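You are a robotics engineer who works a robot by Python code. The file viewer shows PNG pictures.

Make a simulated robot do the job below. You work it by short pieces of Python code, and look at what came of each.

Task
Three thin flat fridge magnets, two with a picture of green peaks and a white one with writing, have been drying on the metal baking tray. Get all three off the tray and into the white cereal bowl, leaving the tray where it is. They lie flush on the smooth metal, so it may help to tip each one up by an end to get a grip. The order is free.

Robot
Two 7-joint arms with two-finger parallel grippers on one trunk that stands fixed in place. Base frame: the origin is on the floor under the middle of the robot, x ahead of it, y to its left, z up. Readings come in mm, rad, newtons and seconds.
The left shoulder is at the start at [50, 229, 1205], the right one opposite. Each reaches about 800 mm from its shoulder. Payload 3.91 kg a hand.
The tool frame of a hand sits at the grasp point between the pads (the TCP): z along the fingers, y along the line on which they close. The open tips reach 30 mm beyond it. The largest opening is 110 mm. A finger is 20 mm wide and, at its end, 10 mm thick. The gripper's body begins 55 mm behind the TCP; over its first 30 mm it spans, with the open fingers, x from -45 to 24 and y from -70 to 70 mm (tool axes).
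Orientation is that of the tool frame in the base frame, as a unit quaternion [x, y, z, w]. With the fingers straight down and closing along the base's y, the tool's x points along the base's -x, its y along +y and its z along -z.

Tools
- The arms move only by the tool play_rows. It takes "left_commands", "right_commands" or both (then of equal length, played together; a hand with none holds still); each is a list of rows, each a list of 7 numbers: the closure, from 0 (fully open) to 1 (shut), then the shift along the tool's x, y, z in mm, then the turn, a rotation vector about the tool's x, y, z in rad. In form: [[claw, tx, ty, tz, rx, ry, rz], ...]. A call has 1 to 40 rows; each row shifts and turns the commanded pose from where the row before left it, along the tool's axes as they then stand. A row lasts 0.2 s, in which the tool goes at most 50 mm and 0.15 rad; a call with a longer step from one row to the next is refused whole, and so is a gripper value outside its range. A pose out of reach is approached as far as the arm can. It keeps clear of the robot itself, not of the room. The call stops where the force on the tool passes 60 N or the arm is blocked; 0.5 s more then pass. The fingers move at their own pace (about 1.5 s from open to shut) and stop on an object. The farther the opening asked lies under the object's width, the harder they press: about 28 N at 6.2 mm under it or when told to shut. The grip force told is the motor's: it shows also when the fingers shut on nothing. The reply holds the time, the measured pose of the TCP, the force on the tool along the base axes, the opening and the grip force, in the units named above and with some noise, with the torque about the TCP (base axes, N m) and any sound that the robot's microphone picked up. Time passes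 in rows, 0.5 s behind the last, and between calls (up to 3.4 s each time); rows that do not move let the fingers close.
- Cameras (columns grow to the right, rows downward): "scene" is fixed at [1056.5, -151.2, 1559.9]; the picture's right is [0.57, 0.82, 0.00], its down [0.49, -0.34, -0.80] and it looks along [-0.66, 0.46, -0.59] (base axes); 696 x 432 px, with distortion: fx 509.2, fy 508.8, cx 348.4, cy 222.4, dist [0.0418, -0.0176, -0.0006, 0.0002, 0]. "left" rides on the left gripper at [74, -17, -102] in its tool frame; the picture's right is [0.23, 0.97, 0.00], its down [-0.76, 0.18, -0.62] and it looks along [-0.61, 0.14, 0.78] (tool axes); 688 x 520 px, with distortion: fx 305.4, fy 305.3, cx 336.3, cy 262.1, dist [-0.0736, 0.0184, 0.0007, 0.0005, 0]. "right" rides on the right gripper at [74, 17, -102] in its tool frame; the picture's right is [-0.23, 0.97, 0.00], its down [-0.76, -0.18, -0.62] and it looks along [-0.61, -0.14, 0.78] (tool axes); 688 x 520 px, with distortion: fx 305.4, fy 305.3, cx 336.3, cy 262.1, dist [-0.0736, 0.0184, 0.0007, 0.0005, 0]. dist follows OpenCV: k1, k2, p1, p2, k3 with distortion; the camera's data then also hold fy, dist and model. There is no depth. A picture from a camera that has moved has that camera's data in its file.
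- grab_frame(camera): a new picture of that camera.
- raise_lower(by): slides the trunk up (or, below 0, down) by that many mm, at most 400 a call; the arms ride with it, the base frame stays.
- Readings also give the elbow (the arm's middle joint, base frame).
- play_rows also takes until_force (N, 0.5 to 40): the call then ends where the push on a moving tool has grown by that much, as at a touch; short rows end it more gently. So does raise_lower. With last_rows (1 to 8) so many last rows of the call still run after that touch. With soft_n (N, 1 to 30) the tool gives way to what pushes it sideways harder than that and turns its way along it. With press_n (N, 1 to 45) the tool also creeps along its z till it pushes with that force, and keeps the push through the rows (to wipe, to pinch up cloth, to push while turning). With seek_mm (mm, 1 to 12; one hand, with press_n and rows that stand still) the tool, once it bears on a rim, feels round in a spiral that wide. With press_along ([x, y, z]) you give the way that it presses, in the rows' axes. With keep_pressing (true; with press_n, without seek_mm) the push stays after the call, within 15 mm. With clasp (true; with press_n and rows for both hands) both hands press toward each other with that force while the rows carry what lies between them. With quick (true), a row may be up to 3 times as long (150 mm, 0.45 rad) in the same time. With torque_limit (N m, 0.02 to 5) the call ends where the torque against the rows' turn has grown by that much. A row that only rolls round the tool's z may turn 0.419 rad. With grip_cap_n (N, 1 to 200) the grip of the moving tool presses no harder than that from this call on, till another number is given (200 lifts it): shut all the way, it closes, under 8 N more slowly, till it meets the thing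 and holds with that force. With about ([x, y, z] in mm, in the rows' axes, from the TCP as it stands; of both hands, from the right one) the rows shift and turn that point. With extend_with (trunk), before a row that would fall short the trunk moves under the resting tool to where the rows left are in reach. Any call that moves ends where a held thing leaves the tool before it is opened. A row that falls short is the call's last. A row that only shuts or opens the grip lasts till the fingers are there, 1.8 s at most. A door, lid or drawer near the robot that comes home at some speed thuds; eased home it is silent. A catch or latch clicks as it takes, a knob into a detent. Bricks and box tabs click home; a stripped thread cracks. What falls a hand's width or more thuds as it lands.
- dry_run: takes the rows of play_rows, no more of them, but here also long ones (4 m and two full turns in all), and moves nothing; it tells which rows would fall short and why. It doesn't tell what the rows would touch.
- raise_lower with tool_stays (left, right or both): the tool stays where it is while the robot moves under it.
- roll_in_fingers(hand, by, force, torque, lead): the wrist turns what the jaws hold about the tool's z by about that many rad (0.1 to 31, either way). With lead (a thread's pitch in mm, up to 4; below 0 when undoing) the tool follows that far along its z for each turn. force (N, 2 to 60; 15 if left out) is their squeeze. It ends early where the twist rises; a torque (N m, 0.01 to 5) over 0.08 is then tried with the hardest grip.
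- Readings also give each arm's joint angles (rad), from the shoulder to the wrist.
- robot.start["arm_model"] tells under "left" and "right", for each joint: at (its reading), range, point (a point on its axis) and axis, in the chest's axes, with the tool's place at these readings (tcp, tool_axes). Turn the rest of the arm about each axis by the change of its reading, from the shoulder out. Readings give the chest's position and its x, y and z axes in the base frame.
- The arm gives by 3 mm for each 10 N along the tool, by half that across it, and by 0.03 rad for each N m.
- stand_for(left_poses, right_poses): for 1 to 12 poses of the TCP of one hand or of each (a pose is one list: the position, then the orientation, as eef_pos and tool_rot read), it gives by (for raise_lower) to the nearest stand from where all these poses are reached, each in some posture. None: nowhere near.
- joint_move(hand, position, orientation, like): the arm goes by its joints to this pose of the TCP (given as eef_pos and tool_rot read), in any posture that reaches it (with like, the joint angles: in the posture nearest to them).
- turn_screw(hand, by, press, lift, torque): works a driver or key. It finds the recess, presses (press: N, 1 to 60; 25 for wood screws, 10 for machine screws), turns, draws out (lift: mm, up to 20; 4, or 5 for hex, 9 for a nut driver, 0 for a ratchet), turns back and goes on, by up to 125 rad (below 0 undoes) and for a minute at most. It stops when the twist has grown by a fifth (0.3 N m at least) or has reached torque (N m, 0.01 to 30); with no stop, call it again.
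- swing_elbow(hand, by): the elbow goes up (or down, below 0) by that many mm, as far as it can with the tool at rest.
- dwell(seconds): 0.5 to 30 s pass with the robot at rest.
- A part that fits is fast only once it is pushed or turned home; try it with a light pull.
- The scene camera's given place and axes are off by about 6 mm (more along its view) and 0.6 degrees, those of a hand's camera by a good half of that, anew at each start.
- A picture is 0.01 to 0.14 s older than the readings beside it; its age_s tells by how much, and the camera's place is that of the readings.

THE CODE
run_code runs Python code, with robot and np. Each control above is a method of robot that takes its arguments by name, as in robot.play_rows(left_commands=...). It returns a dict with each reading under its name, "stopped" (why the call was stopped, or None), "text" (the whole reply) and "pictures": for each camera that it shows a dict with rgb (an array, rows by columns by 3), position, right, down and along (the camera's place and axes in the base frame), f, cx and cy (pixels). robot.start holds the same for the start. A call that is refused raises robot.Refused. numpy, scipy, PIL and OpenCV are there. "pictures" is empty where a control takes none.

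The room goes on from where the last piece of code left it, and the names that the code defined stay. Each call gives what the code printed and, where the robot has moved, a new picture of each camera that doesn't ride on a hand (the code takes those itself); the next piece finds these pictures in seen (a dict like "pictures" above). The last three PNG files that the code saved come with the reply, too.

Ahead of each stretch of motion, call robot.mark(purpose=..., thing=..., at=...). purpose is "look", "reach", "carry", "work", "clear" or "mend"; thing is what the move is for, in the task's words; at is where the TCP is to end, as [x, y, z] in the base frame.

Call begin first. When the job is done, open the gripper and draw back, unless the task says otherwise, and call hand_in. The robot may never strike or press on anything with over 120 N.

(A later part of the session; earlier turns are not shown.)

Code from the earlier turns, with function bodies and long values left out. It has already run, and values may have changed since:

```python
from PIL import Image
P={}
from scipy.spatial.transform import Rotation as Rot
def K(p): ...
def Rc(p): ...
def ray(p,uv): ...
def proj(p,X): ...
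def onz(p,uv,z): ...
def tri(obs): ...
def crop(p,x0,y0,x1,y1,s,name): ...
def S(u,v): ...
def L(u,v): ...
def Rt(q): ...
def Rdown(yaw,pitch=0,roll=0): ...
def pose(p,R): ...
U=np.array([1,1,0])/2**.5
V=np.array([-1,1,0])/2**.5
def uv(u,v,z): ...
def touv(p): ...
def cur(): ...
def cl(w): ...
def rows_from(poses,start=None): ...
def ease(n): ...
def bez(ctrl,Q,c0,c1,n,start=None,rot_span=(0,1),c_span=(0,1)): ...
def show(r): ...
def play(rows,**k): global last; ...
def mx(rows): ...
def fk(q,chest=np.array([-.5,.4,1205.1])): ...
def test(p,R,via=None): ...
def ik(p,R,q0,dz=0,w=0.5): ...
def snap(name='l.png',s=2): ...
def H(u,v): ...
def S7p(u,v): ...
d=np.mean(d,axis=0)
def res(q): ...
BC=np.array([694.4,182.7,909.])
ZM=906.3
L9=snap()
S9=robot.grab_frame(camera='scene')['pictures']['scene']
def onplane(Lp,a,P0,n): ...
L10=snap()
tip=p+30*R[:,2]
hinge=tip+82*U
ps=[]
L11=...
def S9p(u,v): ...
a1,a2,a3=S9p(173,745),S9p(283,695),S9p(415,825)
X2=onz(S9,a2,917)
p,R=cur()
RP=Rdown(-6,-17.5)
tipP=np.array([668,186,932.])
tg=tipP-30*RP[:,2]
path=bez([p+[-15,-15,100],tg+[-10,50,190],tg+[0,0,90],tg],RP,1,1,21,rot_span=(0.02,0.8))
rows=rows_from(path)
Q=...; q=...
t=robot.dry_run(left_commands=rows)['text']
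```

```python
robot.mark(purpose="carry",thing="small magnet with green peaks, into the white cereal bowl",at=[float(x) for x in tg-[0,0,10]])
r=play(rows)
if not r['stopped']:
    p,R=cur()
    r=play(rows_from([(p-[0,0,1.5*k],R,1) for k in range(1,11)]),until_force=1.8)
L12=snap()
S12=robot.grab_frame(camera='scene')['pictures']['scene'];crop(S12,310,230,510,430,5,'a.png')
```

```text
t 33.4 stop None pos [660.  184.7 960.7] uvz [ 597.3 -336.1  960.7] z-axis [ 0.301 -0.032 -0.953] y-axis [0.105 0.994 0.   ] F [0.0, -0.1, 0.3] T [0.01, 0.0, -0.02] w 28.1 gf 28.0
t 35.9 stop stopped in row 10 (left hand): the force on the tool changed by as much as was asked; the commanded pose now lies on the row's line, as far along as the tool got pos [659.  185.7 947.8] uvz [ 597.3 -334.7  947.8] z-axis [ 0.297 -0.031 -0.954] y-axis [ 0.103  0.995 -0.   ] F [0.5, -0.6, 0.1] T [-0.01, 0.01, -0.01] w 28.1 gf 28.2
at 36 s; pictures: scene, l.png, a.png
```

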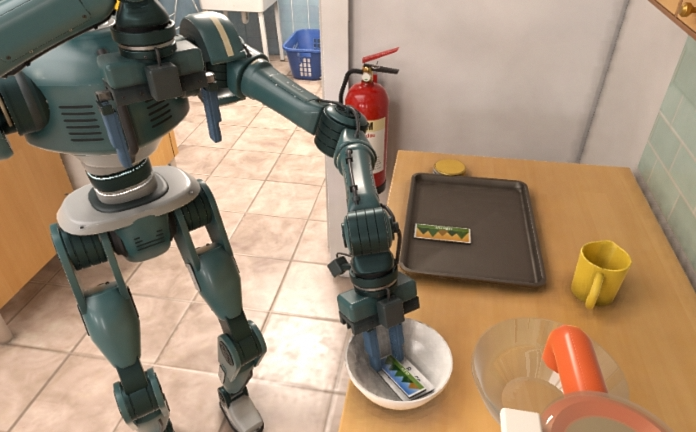

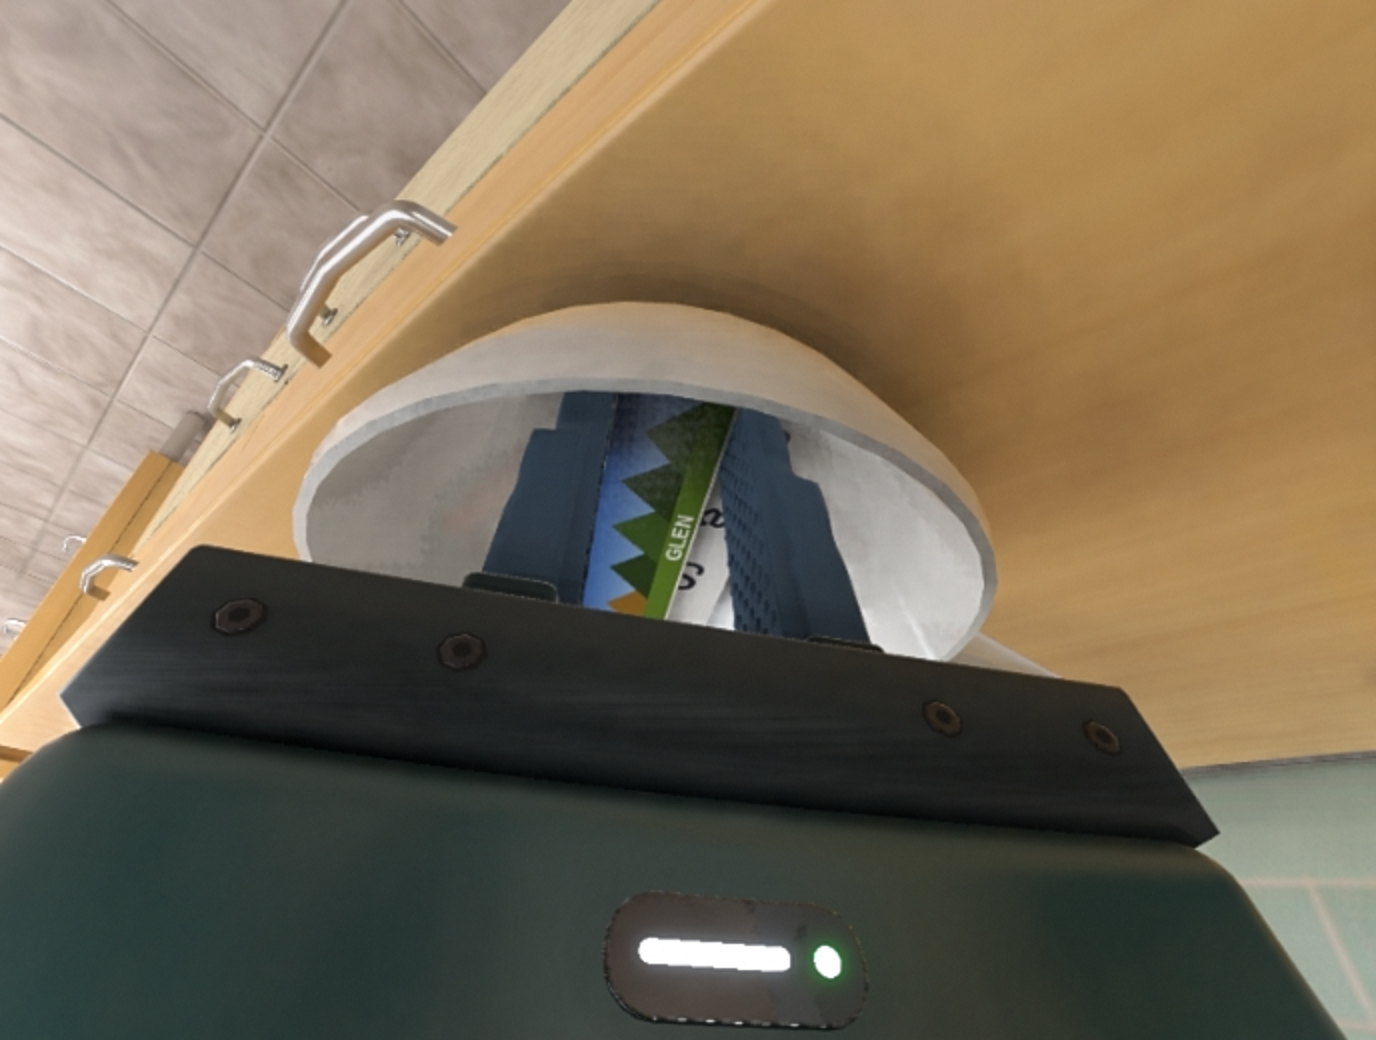

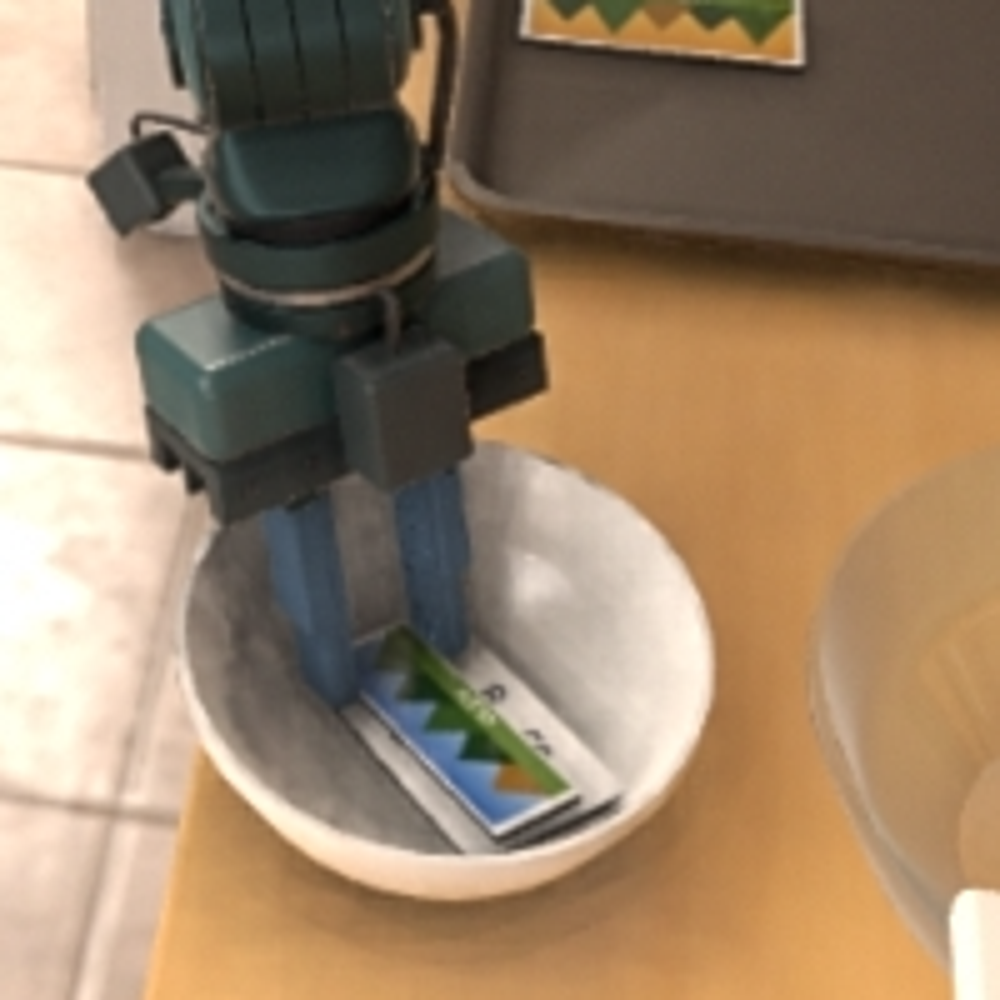

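```python
for nm,Lp,pts in [('L10',L10,{'A4':H(602,275),'A3':H(830,328),'Al':H(642,2),'Ar':H(963,2)}),('L11',L11,{'A4':H(604,277),'A3':H(782,318),'Al':H(650,2),'Ar':H(884,2)})]:
    print(nm,{k:touv(onz(Lp,a,ZM))[:2].round(1).tolist() for k,a in pts.items()})
RA=Rdown(45.6)
gA=uv(640,21,933.6)
p,R=cur();p=p+[0,0,1.5]
pre=gA+[0,0,7]
pathA=bez([p+[0,0,150],pre+[40,-50,170],pre+[0,0,70],pre],RA,cl(37),cl(65),19,rot_span=(0.15,0.85),c_span=(0.2,0.6),start=(p,R))
rowsA=rows_from(pathA,start=(p,R));print(mx(rowsA))
for q,Q,c in pathA: print((q+30*Q[:,2]).round(),touv(q+30*Q[:,2]).round(),round(110*(1-c)))
print(robot.dry_run(left_commands=rowsA)['text'])
```

```text
L10 {'A4': [734.5, -2.0], 'A3': [733.9, 48.0], 'Al': [688.6, -3.2], 'Ar': [675.8, 47.1]}
L11 {'A4': [733.6, -3.9], 'A3': [732.9, 45.6], 'Al': [673.6, -4.9], 'Ar': [660.8, 44.9]}
(np.float64(36.0), np.float64(0.101))
[668. 185. 929.] [ 603. -341.  929.] 37
[666. 187. 943.] [ 603. -339.  943.] 37
[663. 192. 960.] [ 604. -333.  960.] 37
[655. 201. 979.] [ 605. -321.  979.] 37
[643. 216. 998.] [ 608. -302.  998.] 37
[ 627.  236. 1013.] [ 610. -277. 1013.] 40
[ 608.  260. 1025.] [ 614. -246. 1025.] 45
[ 586.  287. 1033.] [ 617. -212. 1033.] 50
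[ 563.  315. 1036.] [ 621. -176. 1036.] 55
[ 540.  343. 1035.] [ 625. -139. 1035.] 61
[ 518.  371. 1030.] [ 628. -104. 1030.] 65
[ 496.  397. 1020.] [ 631.  -71. 1020.] 65
[ 477.  419. 1006.] [ 634.  -41. 1006.] 65
[461. 438. 989.] [636. -16. 989.] 65
[450. 452. 970.] [638.   2. 970.] 65
[443. 461. 950.] [639.  13. 950.] 65
[439. 465. 933.] [640.  19. 933.] 65
[438. 467. 919.] [640.  21. 919.] 65
[438. 467. 911.] [640.  21. 911.] 65
every row is in reach
at 36 s; pictures: scene
```

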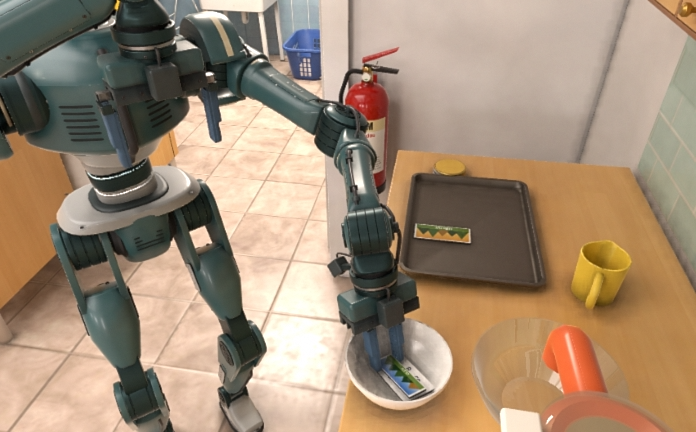

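```python
RA=Rdown(46.0)
gA=uv(640,20.5,933.6);pre=gA+[0,0,7]
p0,R=cur();p=p0+[0,0,1.5]
robot.mark(purpose="clear",thing="small magnet with green peaks",at=[640.,216.,1025.])
r=play(rows_from([(p,R,cl(37)),(p,R,cl(37))],start=(p0,R)))
robot.mark(purpose="reach",thing="large magnet with green peaks",at=[float(x) for x in gA])
pathA=bez([p+[0,0,150],pre+[40,-50,170],pre+[0,0,70],pre],RA,cl(37),cl(65),19,rot_span=(0.15,0.85),c_span=(0.2,0.6),start=(p,R))
r=play(rows_from(pathA,start=(p,R)))
L13=snap()
S13=robot.grab_frame(camera='scene')['pictures']['scene'];crop(S13,330,180,570,420,4,'a.png')
```

```text
t 36.6 stop None pos [658.3 184.9 950.3] uvz [ 596.2 -334.7  950.3] z-axis [ 0.301 -0.032 -0.953] y-axis [0.107 0.994 0.   ] F [1.2, -0.5, 0.6] T [-0.03, 0.03, 0.03] w 37.5 gf 0.2
t 40.9 stop None pos [439.4 467.4 938.9] uvz [641.2  19.8 938.9] z-axis [ 0.003 -0.001 -1.   ] y-axis [-0.717  0.697 -0.003] F [-0.6, -0.7, -0.2] T [0.0, 0.01, -0.01] w 65.3 gf 0.1
at 41 s; pictures: scene, l.png, a.png
```

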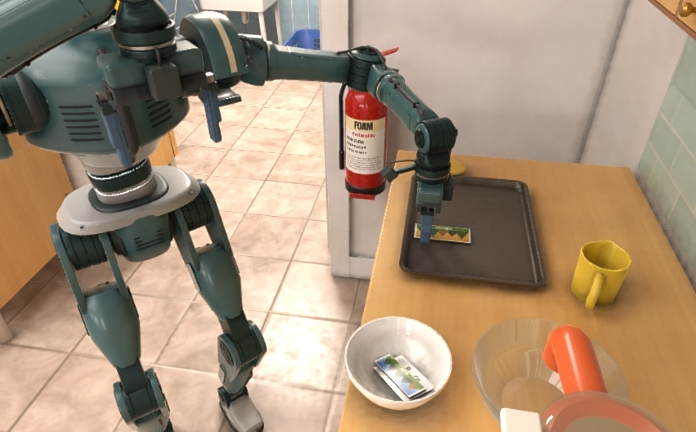

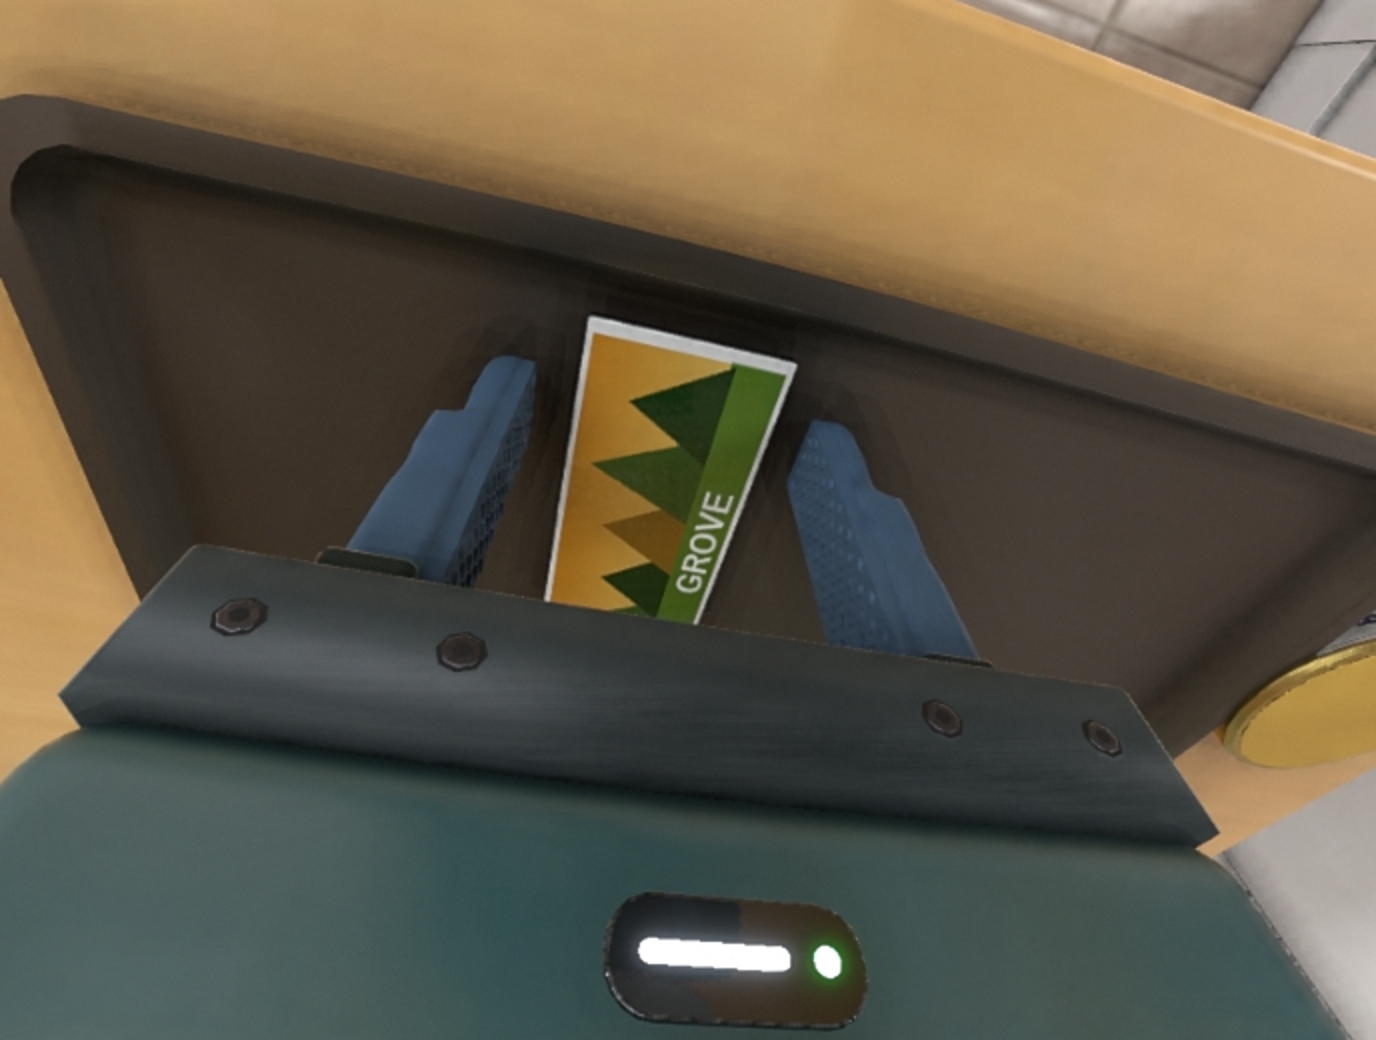

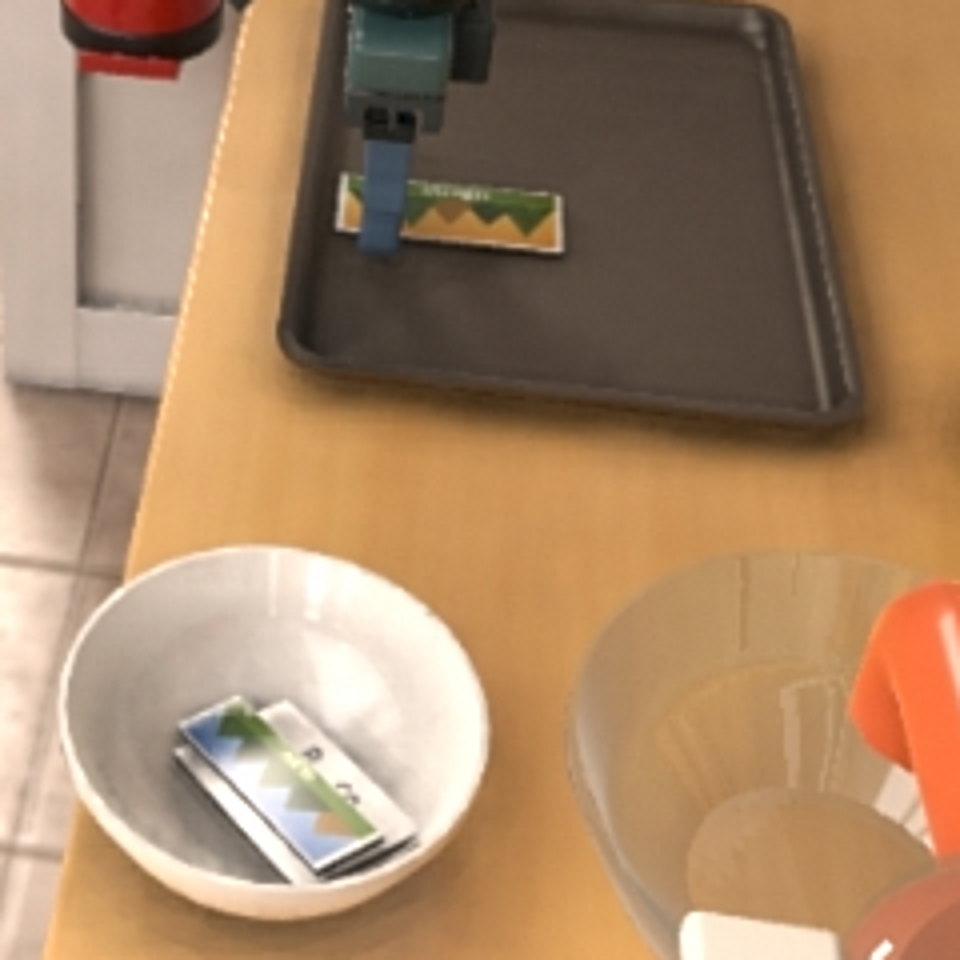

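```python
p,R=cur()
c={k:touv(onz(L13,a,ZM)) for k,a in {'A1':H(589,316),'A2':H(798,364),'Al':H(544,601),'Ar':H(697,624)}.items()}
print({k:v.round(1).tolist() for k,v in c.items()})
for a in [H(536,361),H(813,421),H(787,483)]: print(touv(onplane(L13,a,p+30*R[:,2],R[:,2])).round(1))
print(touv(p+30*R[:,2]), 'cam', ((L13['position']-p)@R).round(1), ((L9['position']-np.array([527.8,554.9,940.7]))@Rdown(45.6,-3.75)).round(1))
print(np.degrees(np.arctan2(c['Al'][1]-c['A1'][1],c['Al'][0]-c['A1'][0])),np.degrees(np.arctan2(c['Ar'][1]-c['A2'][1],c['Ar'][0]-c['A2'][0])))
```

```text
{'A1': [619.4, -4.5, 906.3], 'A2': [618.8, 45.2, 906.3], 'Al': [713.3, -3.9, 906.3], 'Ar': [711.5, 46.0, 906.3]}
[631.8 -14.6 909. ]
[631.   53.4 908.8]
[650.1  53.7 908.8]
[641.23745132  19.72080634 908.90012005] cam [  73.3  -16.3 -103. ] [  72.9  -15.  -103.1]
0.4140288179233486 0.48881628377177594
at 41 s; pictures: none, as the robot has not moved
```

```python
p,R=cur()
R2=Rot.from_euler('z',-0.3,degrees=True).as_matrix()@R
r=play(rows_from([(p+0.9*V-[0,0,h],R2,cl(58)) for h in (1.5,3,4,5,6,7,8,9,10)]),until_force=2.5)
if r['stopped'] and r['left_eef_pos'][2]<935.5:
    r=play([[cl(52),0,0,0.5,0,0,0],[1,0,0,0,0,0,0],[1,0,0,0,0,0,0],[1,0,0,0,0,0,0]])
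L14=snap()
```

```text
t 42.8 stop stopped in row 7 (left hand): the force on the tool changed by as much as was asked; the commanded pose now lies on the row's line, as far along as the tool got pos [437.  468.  934.2] uvz [639.9  21.9 934.2] z-axis [ 0.003 -0.001 -1.   ] y-axis [-0.717  0.697 -0.003] F [-0.6, -0.4, 0.6] T [0.01, -0.02, -0.01] w 58.4 gf 0.1
t 44.1 stop None pos [437.1 467.8 934.5] uvz [639.9  21.7 934.5] z-axis [ 0.005 -0.002 -1.   ] y-axis [-0.717  0.697 -0.005] F [0.0, 0.6, 2.5] T [0.02, -0.01, -0.03] w 48.0 gf 28.0
at 44 s; pictures: scene, l.png
```

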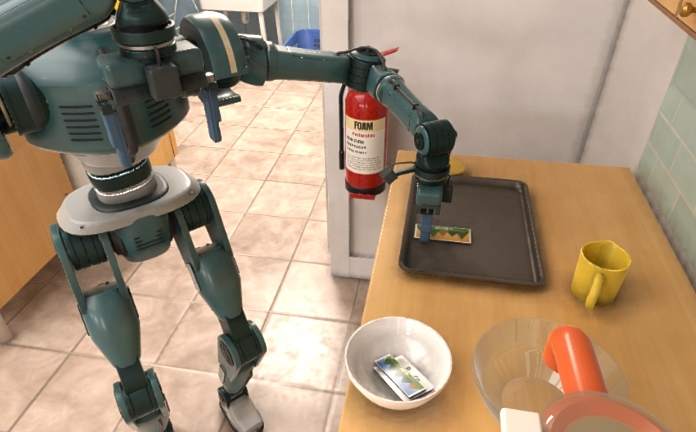

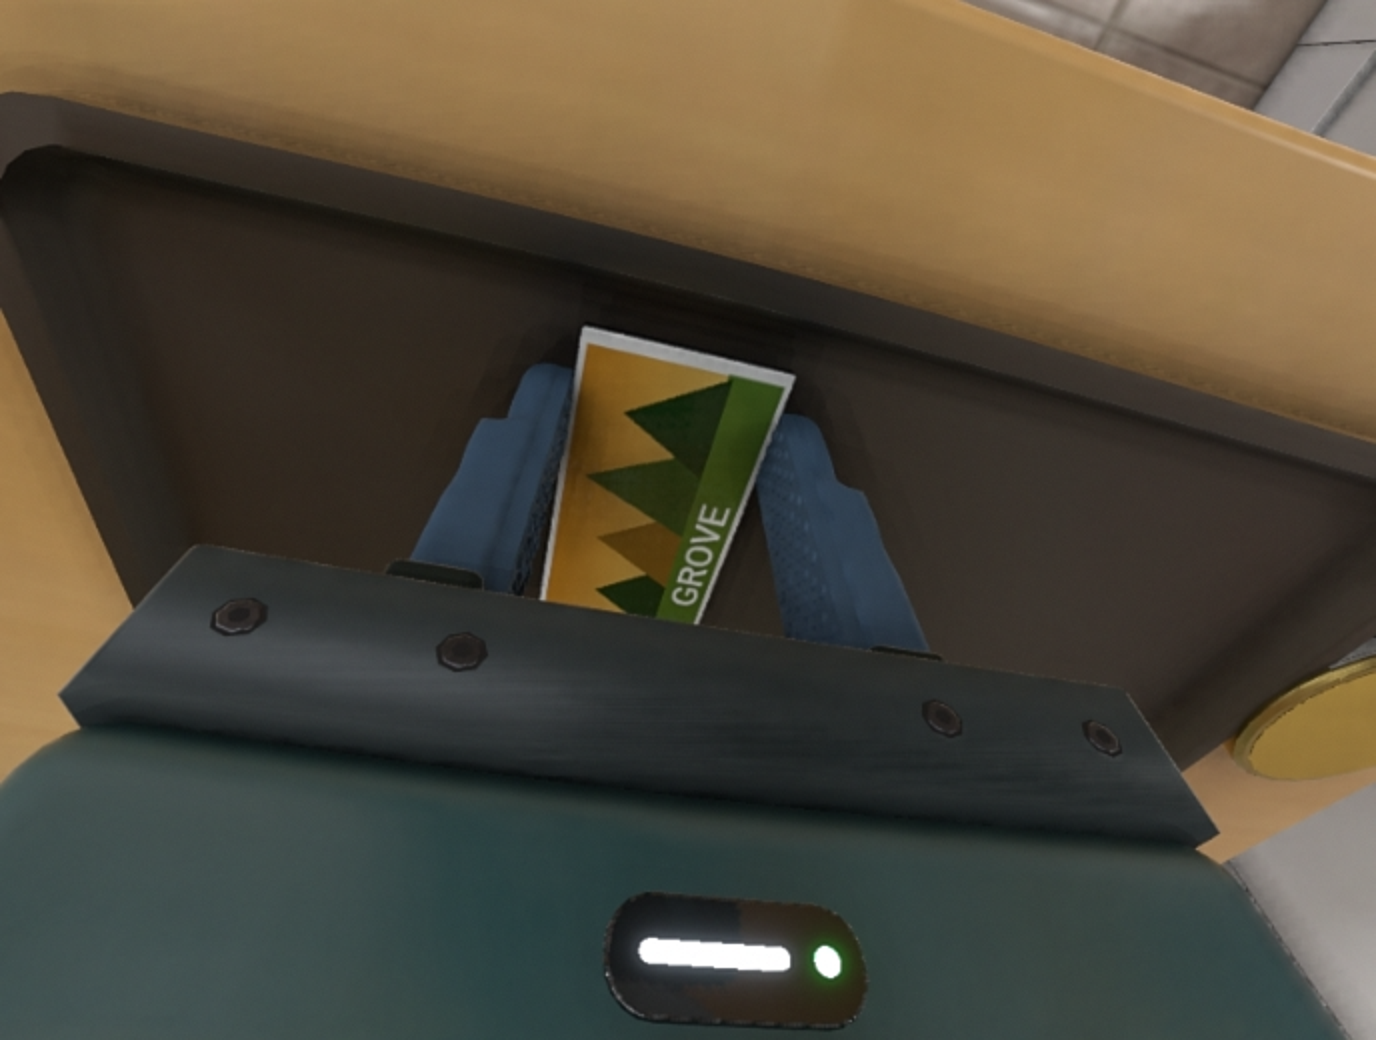

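```python
p,R=cur()
robot.mark(purpose="work",thing="large magnet with green peaks: tip it up by its end",at=[float(x) for x in uv(647,21,950)])
r=play([[1,0,0,0,0,a,0] for a in (0.010,0.016,0.025,0.04,0.045,0.035)],about=[-93,0,30])
L15=snap()
S15=robot.grab_frame(camera='scene')['pictures']['scene'];crop(S15,390,140,560,300,5,'a.png')
```

```text
t 45.6 stop None pos [442.6 471.3 949.7] uvz [646.2  20.3 949.7] z-axis [-0.113 -0.123 -0.986] y-axis [-0.716  0.698 -0.005] F [0.1, 0.1, 0.1] T [0.01, -0.02, -0.05] w 48.0 gf 27.9
at 46 s; pictures: scene, l.png, a.png
```

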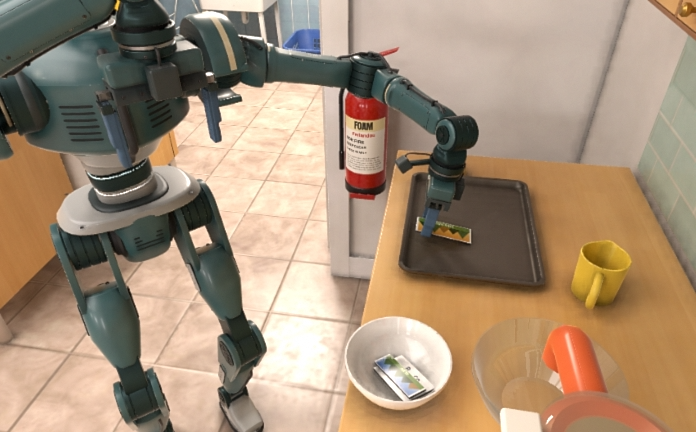

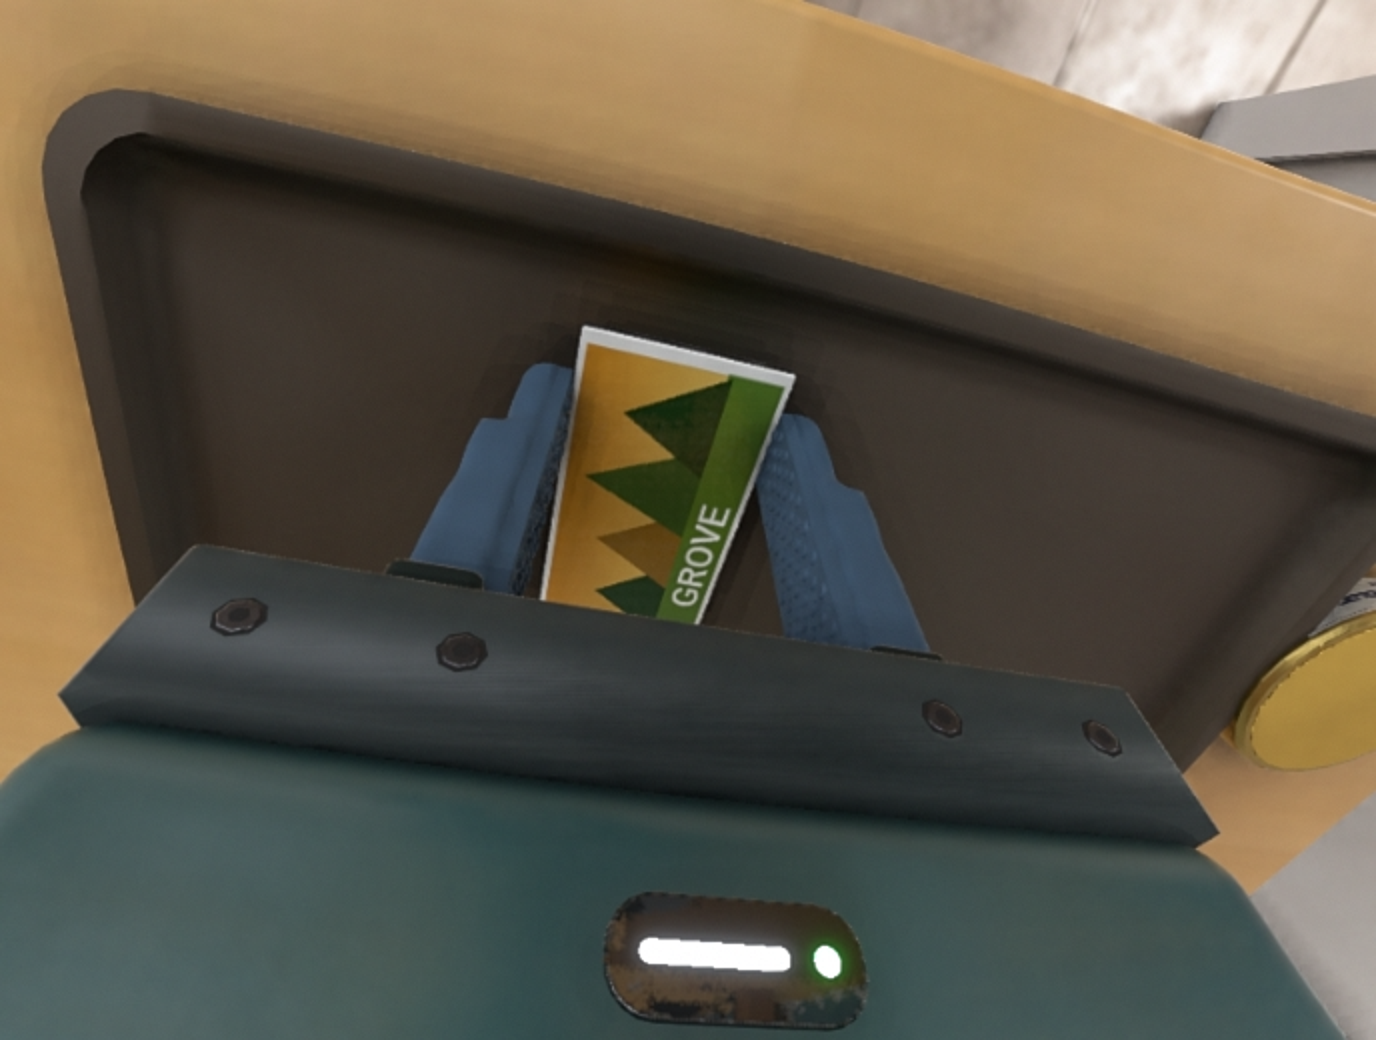

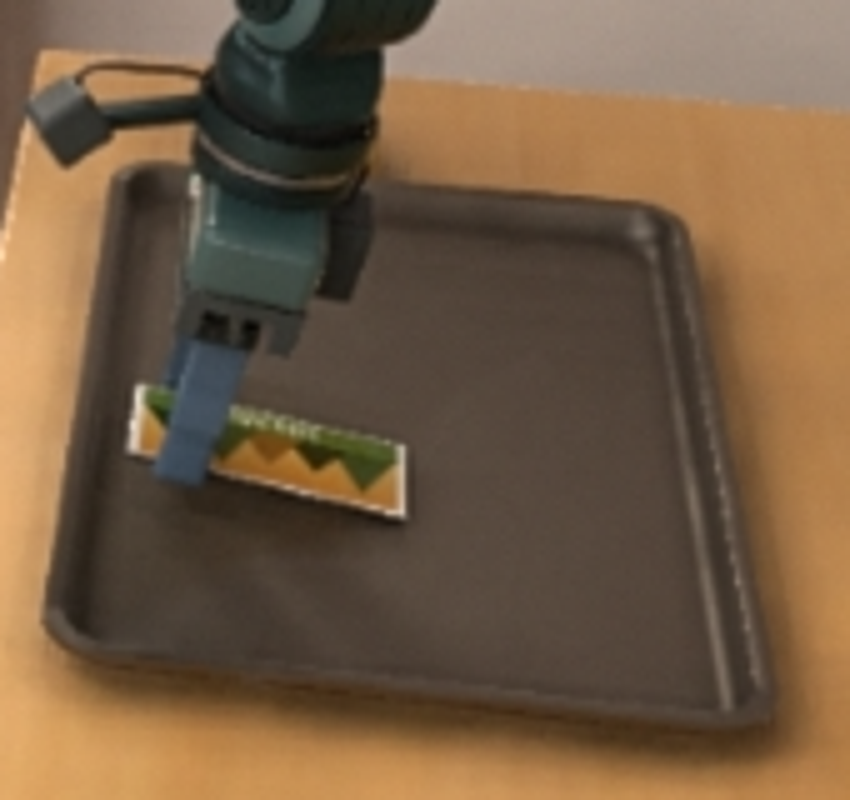

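```python
p,R=cur()
RP=Rdown(-5,-5.5)
tipP=np.array([658.5,186,951.])
tg=tipP-30*RP[:,2]
p1=p+[0,0,6]
path=[(p+[0,0,2],R,1),(p1,R,1)]+bez([p1+[0,0,120],tg+[-25,40,150],tg+[0,0,80],tg],RP,1,1,20,rot_span=(0.05,0.8),start=(p1,R))
rows=rows_from(path);print(mx(rows))
for q,Q,c in path: print((q+30*Q[:,2]).round(),(q+Q@np.array([-96,0,30])).round(),np.linalg.norm(q-190*Q[:,2]-[50.4,229.1,1203]).round())
t=robot.dry_run(left_commands=rows+rows_from([(tg-[0,0,20],RP,1)],start=path[-1][:2]))['text'];print(t)
if t.startswith('every'):
    robot.mark(purpose="carry",thing="large magnet with green peaks, into the white cereal bowl",at=[float(x) for x in tg-[0,0,13]])
    r=play(rows)
    if not r['stopped']:
        p,R=cur()
        r=play(rows_from([(p-[0,0,1.5*k],R,1) for k in range(1,15)]),until_force=1.8)
    L16=snap()
    S16=robot.grab_frame(camera='scene')['pictures']['scene'];crop(S16,310,230,510,430,5,'a.png')
```

```text
(np.float64(33.0), np.float64(0.087))
[439. 468. 922.] [505. 535. 906.] 496.0
[439. 468. 926.] [505. 535. 910.] 495.0
[440. 467. 934.] [506. 535. 918.] 494.0
[441. 465. 946.] [507. 533. 930.] 493.0
[445. 460. 961.] [514. 525. 945.] 491.0
[453. 451. 977.] [525. 513. 963.] 490.0
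[464. 437. 992.] [540. 495. 980.] 489.0
[ 478.  420. 1007.] [557. 473. 997.] 491.0
[ 494.  400. 1020.] [ 577.  447. 1012.] 494.0
[ 512.  377. 1031.] [ 599.  417. 1026.] 499.0
[ 531.  353. 1040.] [ 621.  386. 1037.] 506.0
[ 551.  327. 1046.] [ 644.  352. 1045.] 516.0
[ 572.  301. 1049.] [ 666.  319. 1051.] 526.0
[ 592.  275. 1049.] [ 687.  285. 1053.] 538.0
[ 611.  251. 1044.] [ 706.  253. 1051.] 550.0
[ 628.  229. 1036.] [ 723.  224. 1044.] 561.0
[ 641.  210. 1022.] [ 737.  202. 1031.] 572.0
[ 651.  197. 1005.] [ 746.  189. 1014.] 580.0
[656. 190. 987.] [751. 182. 996.] 585.0
[658. 187. 971.] [753. 179. 980.] 588.0
[658. 186. 959.] [754. 178. 968.] 589.0
[658. 186. 951.] [754. 178. 960.] 589.0
every row is in reach
t 50.6 stop None pos [655.3 187.2 978.9] uvz [ 595.7 -331.   978.9] z-axis [ 0.095 -0.01  -0.995] y-axis [ 0.092  0.996 -0.002] F [0.0, 0.1, 0.4] T [0.0, 0.02, 0.0] w 48.0 gf 27.6
t 53.7 stop stopped in row 13 (left hand): the force on the tool changed by as much as was asked; the commanded pose now lies on the row's line, as far along as the tool got pos [655.1 186.1 964.1] uvz [ 594.8 -331.6  964.1] z-axis [ 0.095 -0.01  -0.995] y-axis [ 0.092  0.996 -0.002] F [0.1, 0.2, 0.2] T [0.0, -0.01, -0.01] w 48.0 gf 27.6
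at 54 s; pictures: scene, l.png, a.png
```

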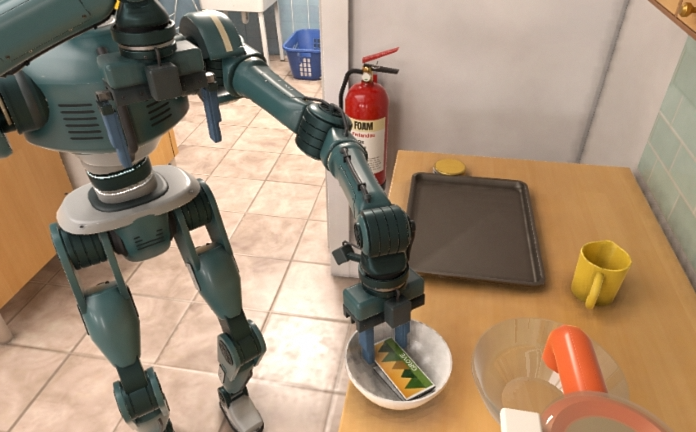

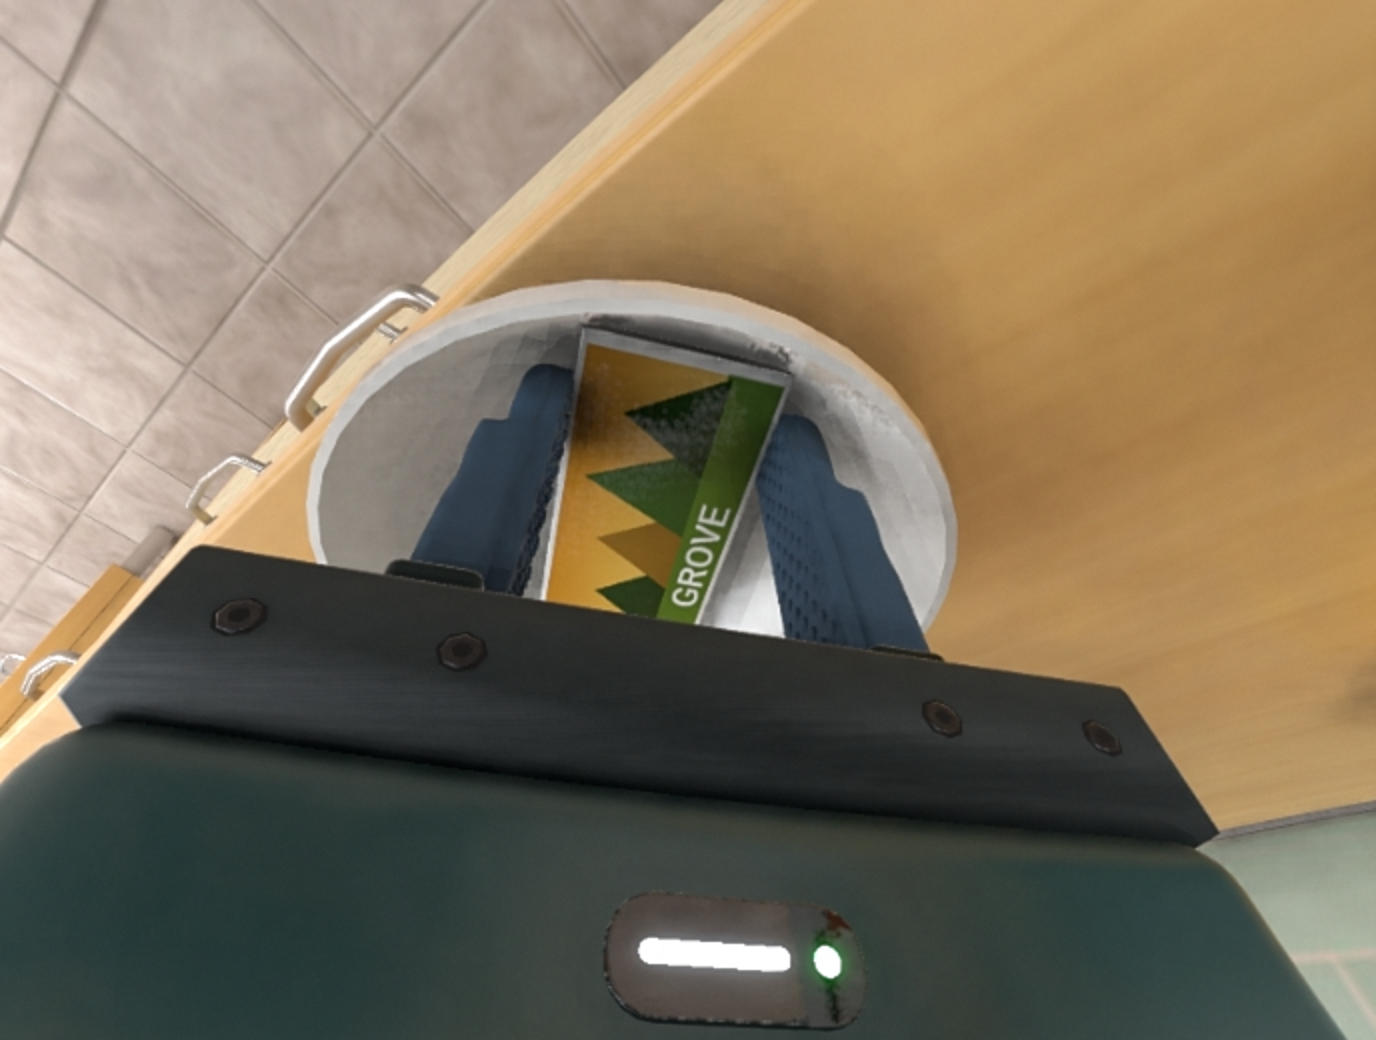

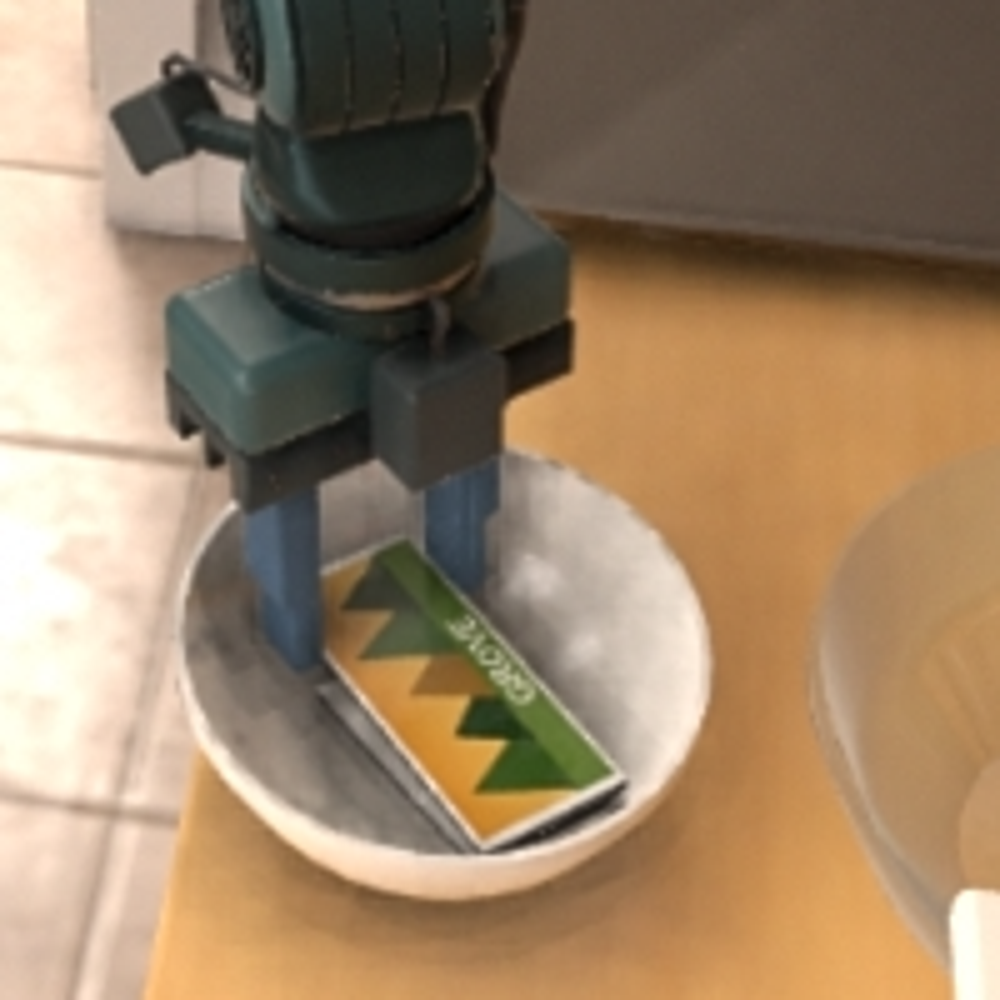

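```python
p0,R=cur();p=p0+[0,0,1.5]
end=np.array([545,250,1110.])
robot.mark(purpose="clear",thing="large magnet with green peaks",at=[float(x) for x in end])
path=[(p0+[0,0,0.7],R,cl(56)),(p,R,cl(56)),(p,R,cl(56)),(p+[0,0,4],R,cl(56))]+bez([p+[0,0,120],end],Rdown(0,-5),cl(56),0,9,c_span=(0.3,0.7),start=(p+[0,0,4],R))
rows=rows_from(path,start=(p0,R));print(mx(rows))
r=play(rows)
L17=snap()
S17=robot.grab_frame(camera='scene')['pictures']['scene'];crop(S17,335,305,465,420,8,'a.png')
a=np.hstack([P['scene']['rgb'][130:432,330:696],S17['rgb'][130:432,330:696]]);Image.fromarray(a).resize((a.shape[1]*2,a.shape[0]*2),Image.BICUBIC).save('b.png')
```

```text
(np.float64(32.9), np.float64(0.015))
t 57.0 stop None pos [ 545.5  251.4 1109.5] uvz [ 563.5 -208.  1109.5] z-axis [ 0.086  0.004 -0.996] y-axis [-0.008  1.     0.004] F [-0.6, 0.2, 0.1] T [0.02, -0.01, 0.03] w 109.6 gf 0.0
at 57 s; pictures: scene, l.png, a.png, b.png
```

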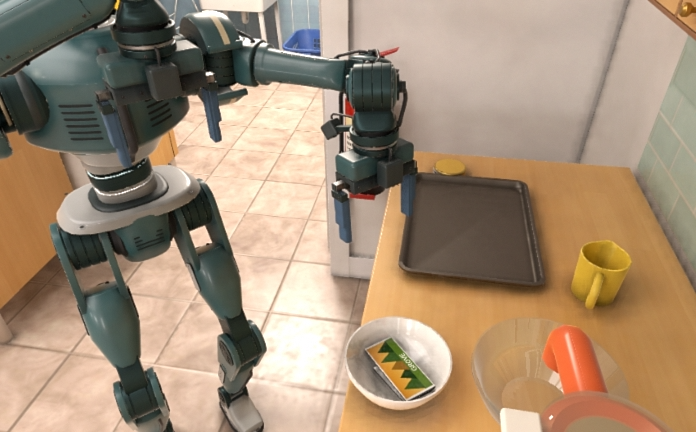

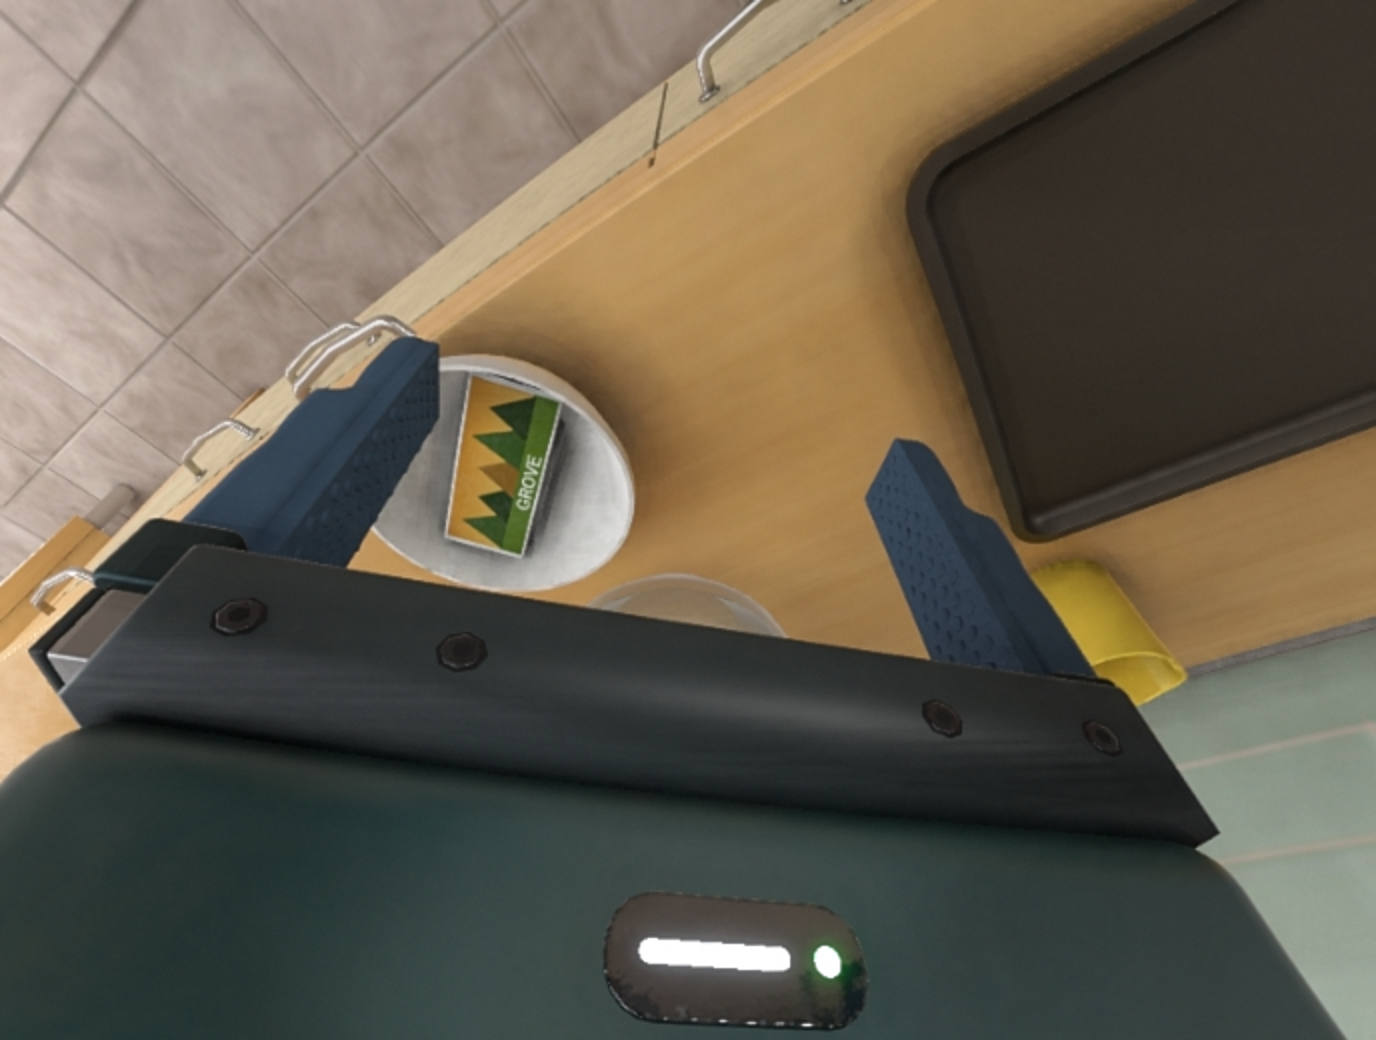

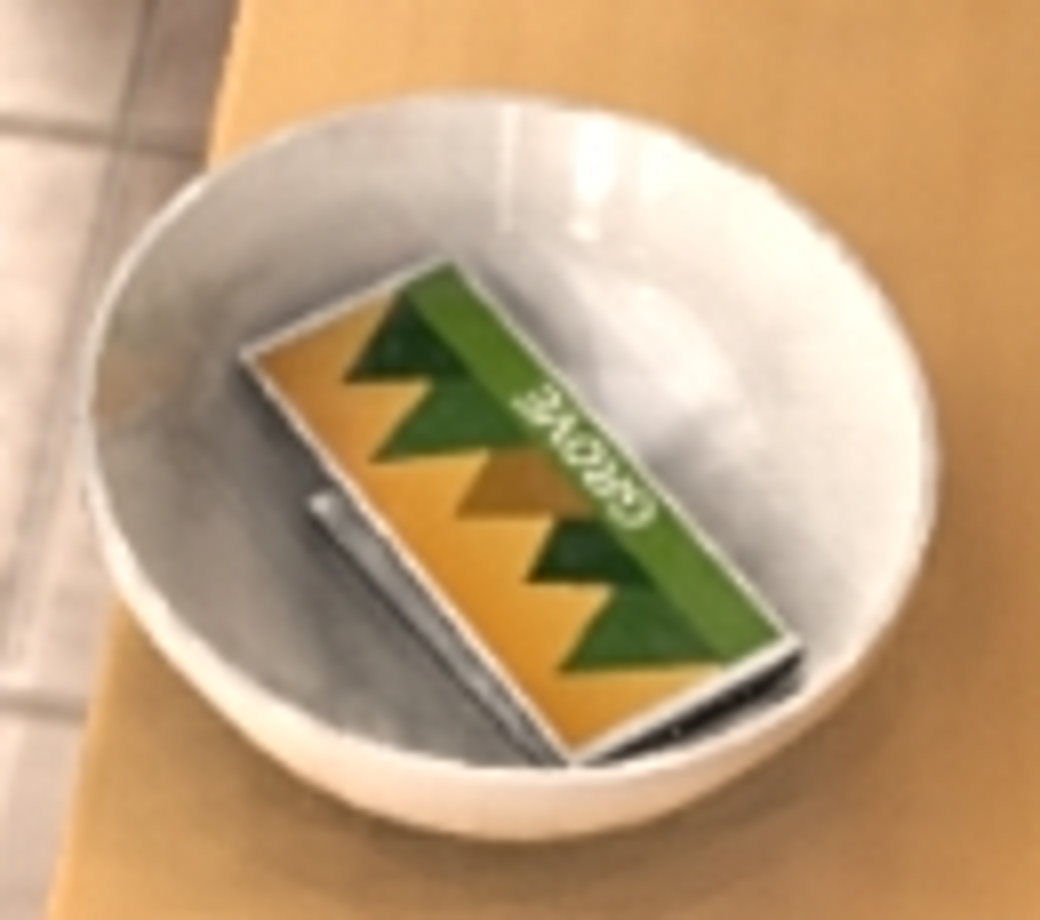

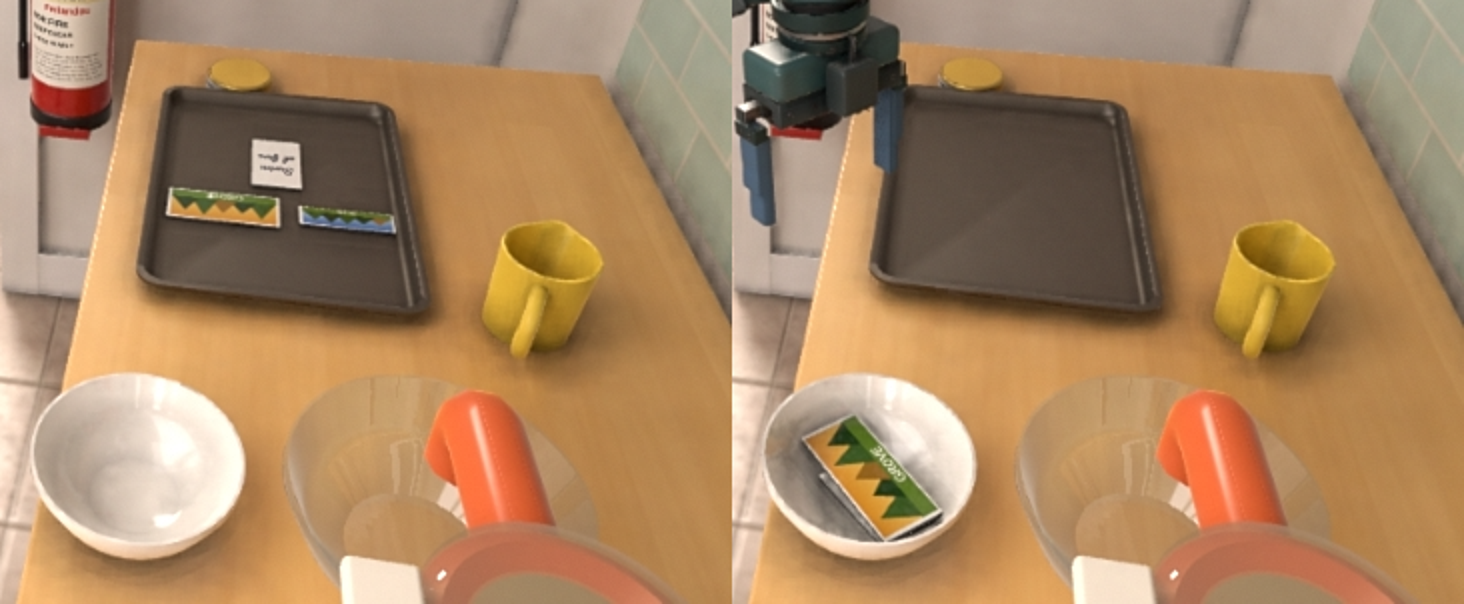

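Request:
hand_in()

```text
Handed in.
```

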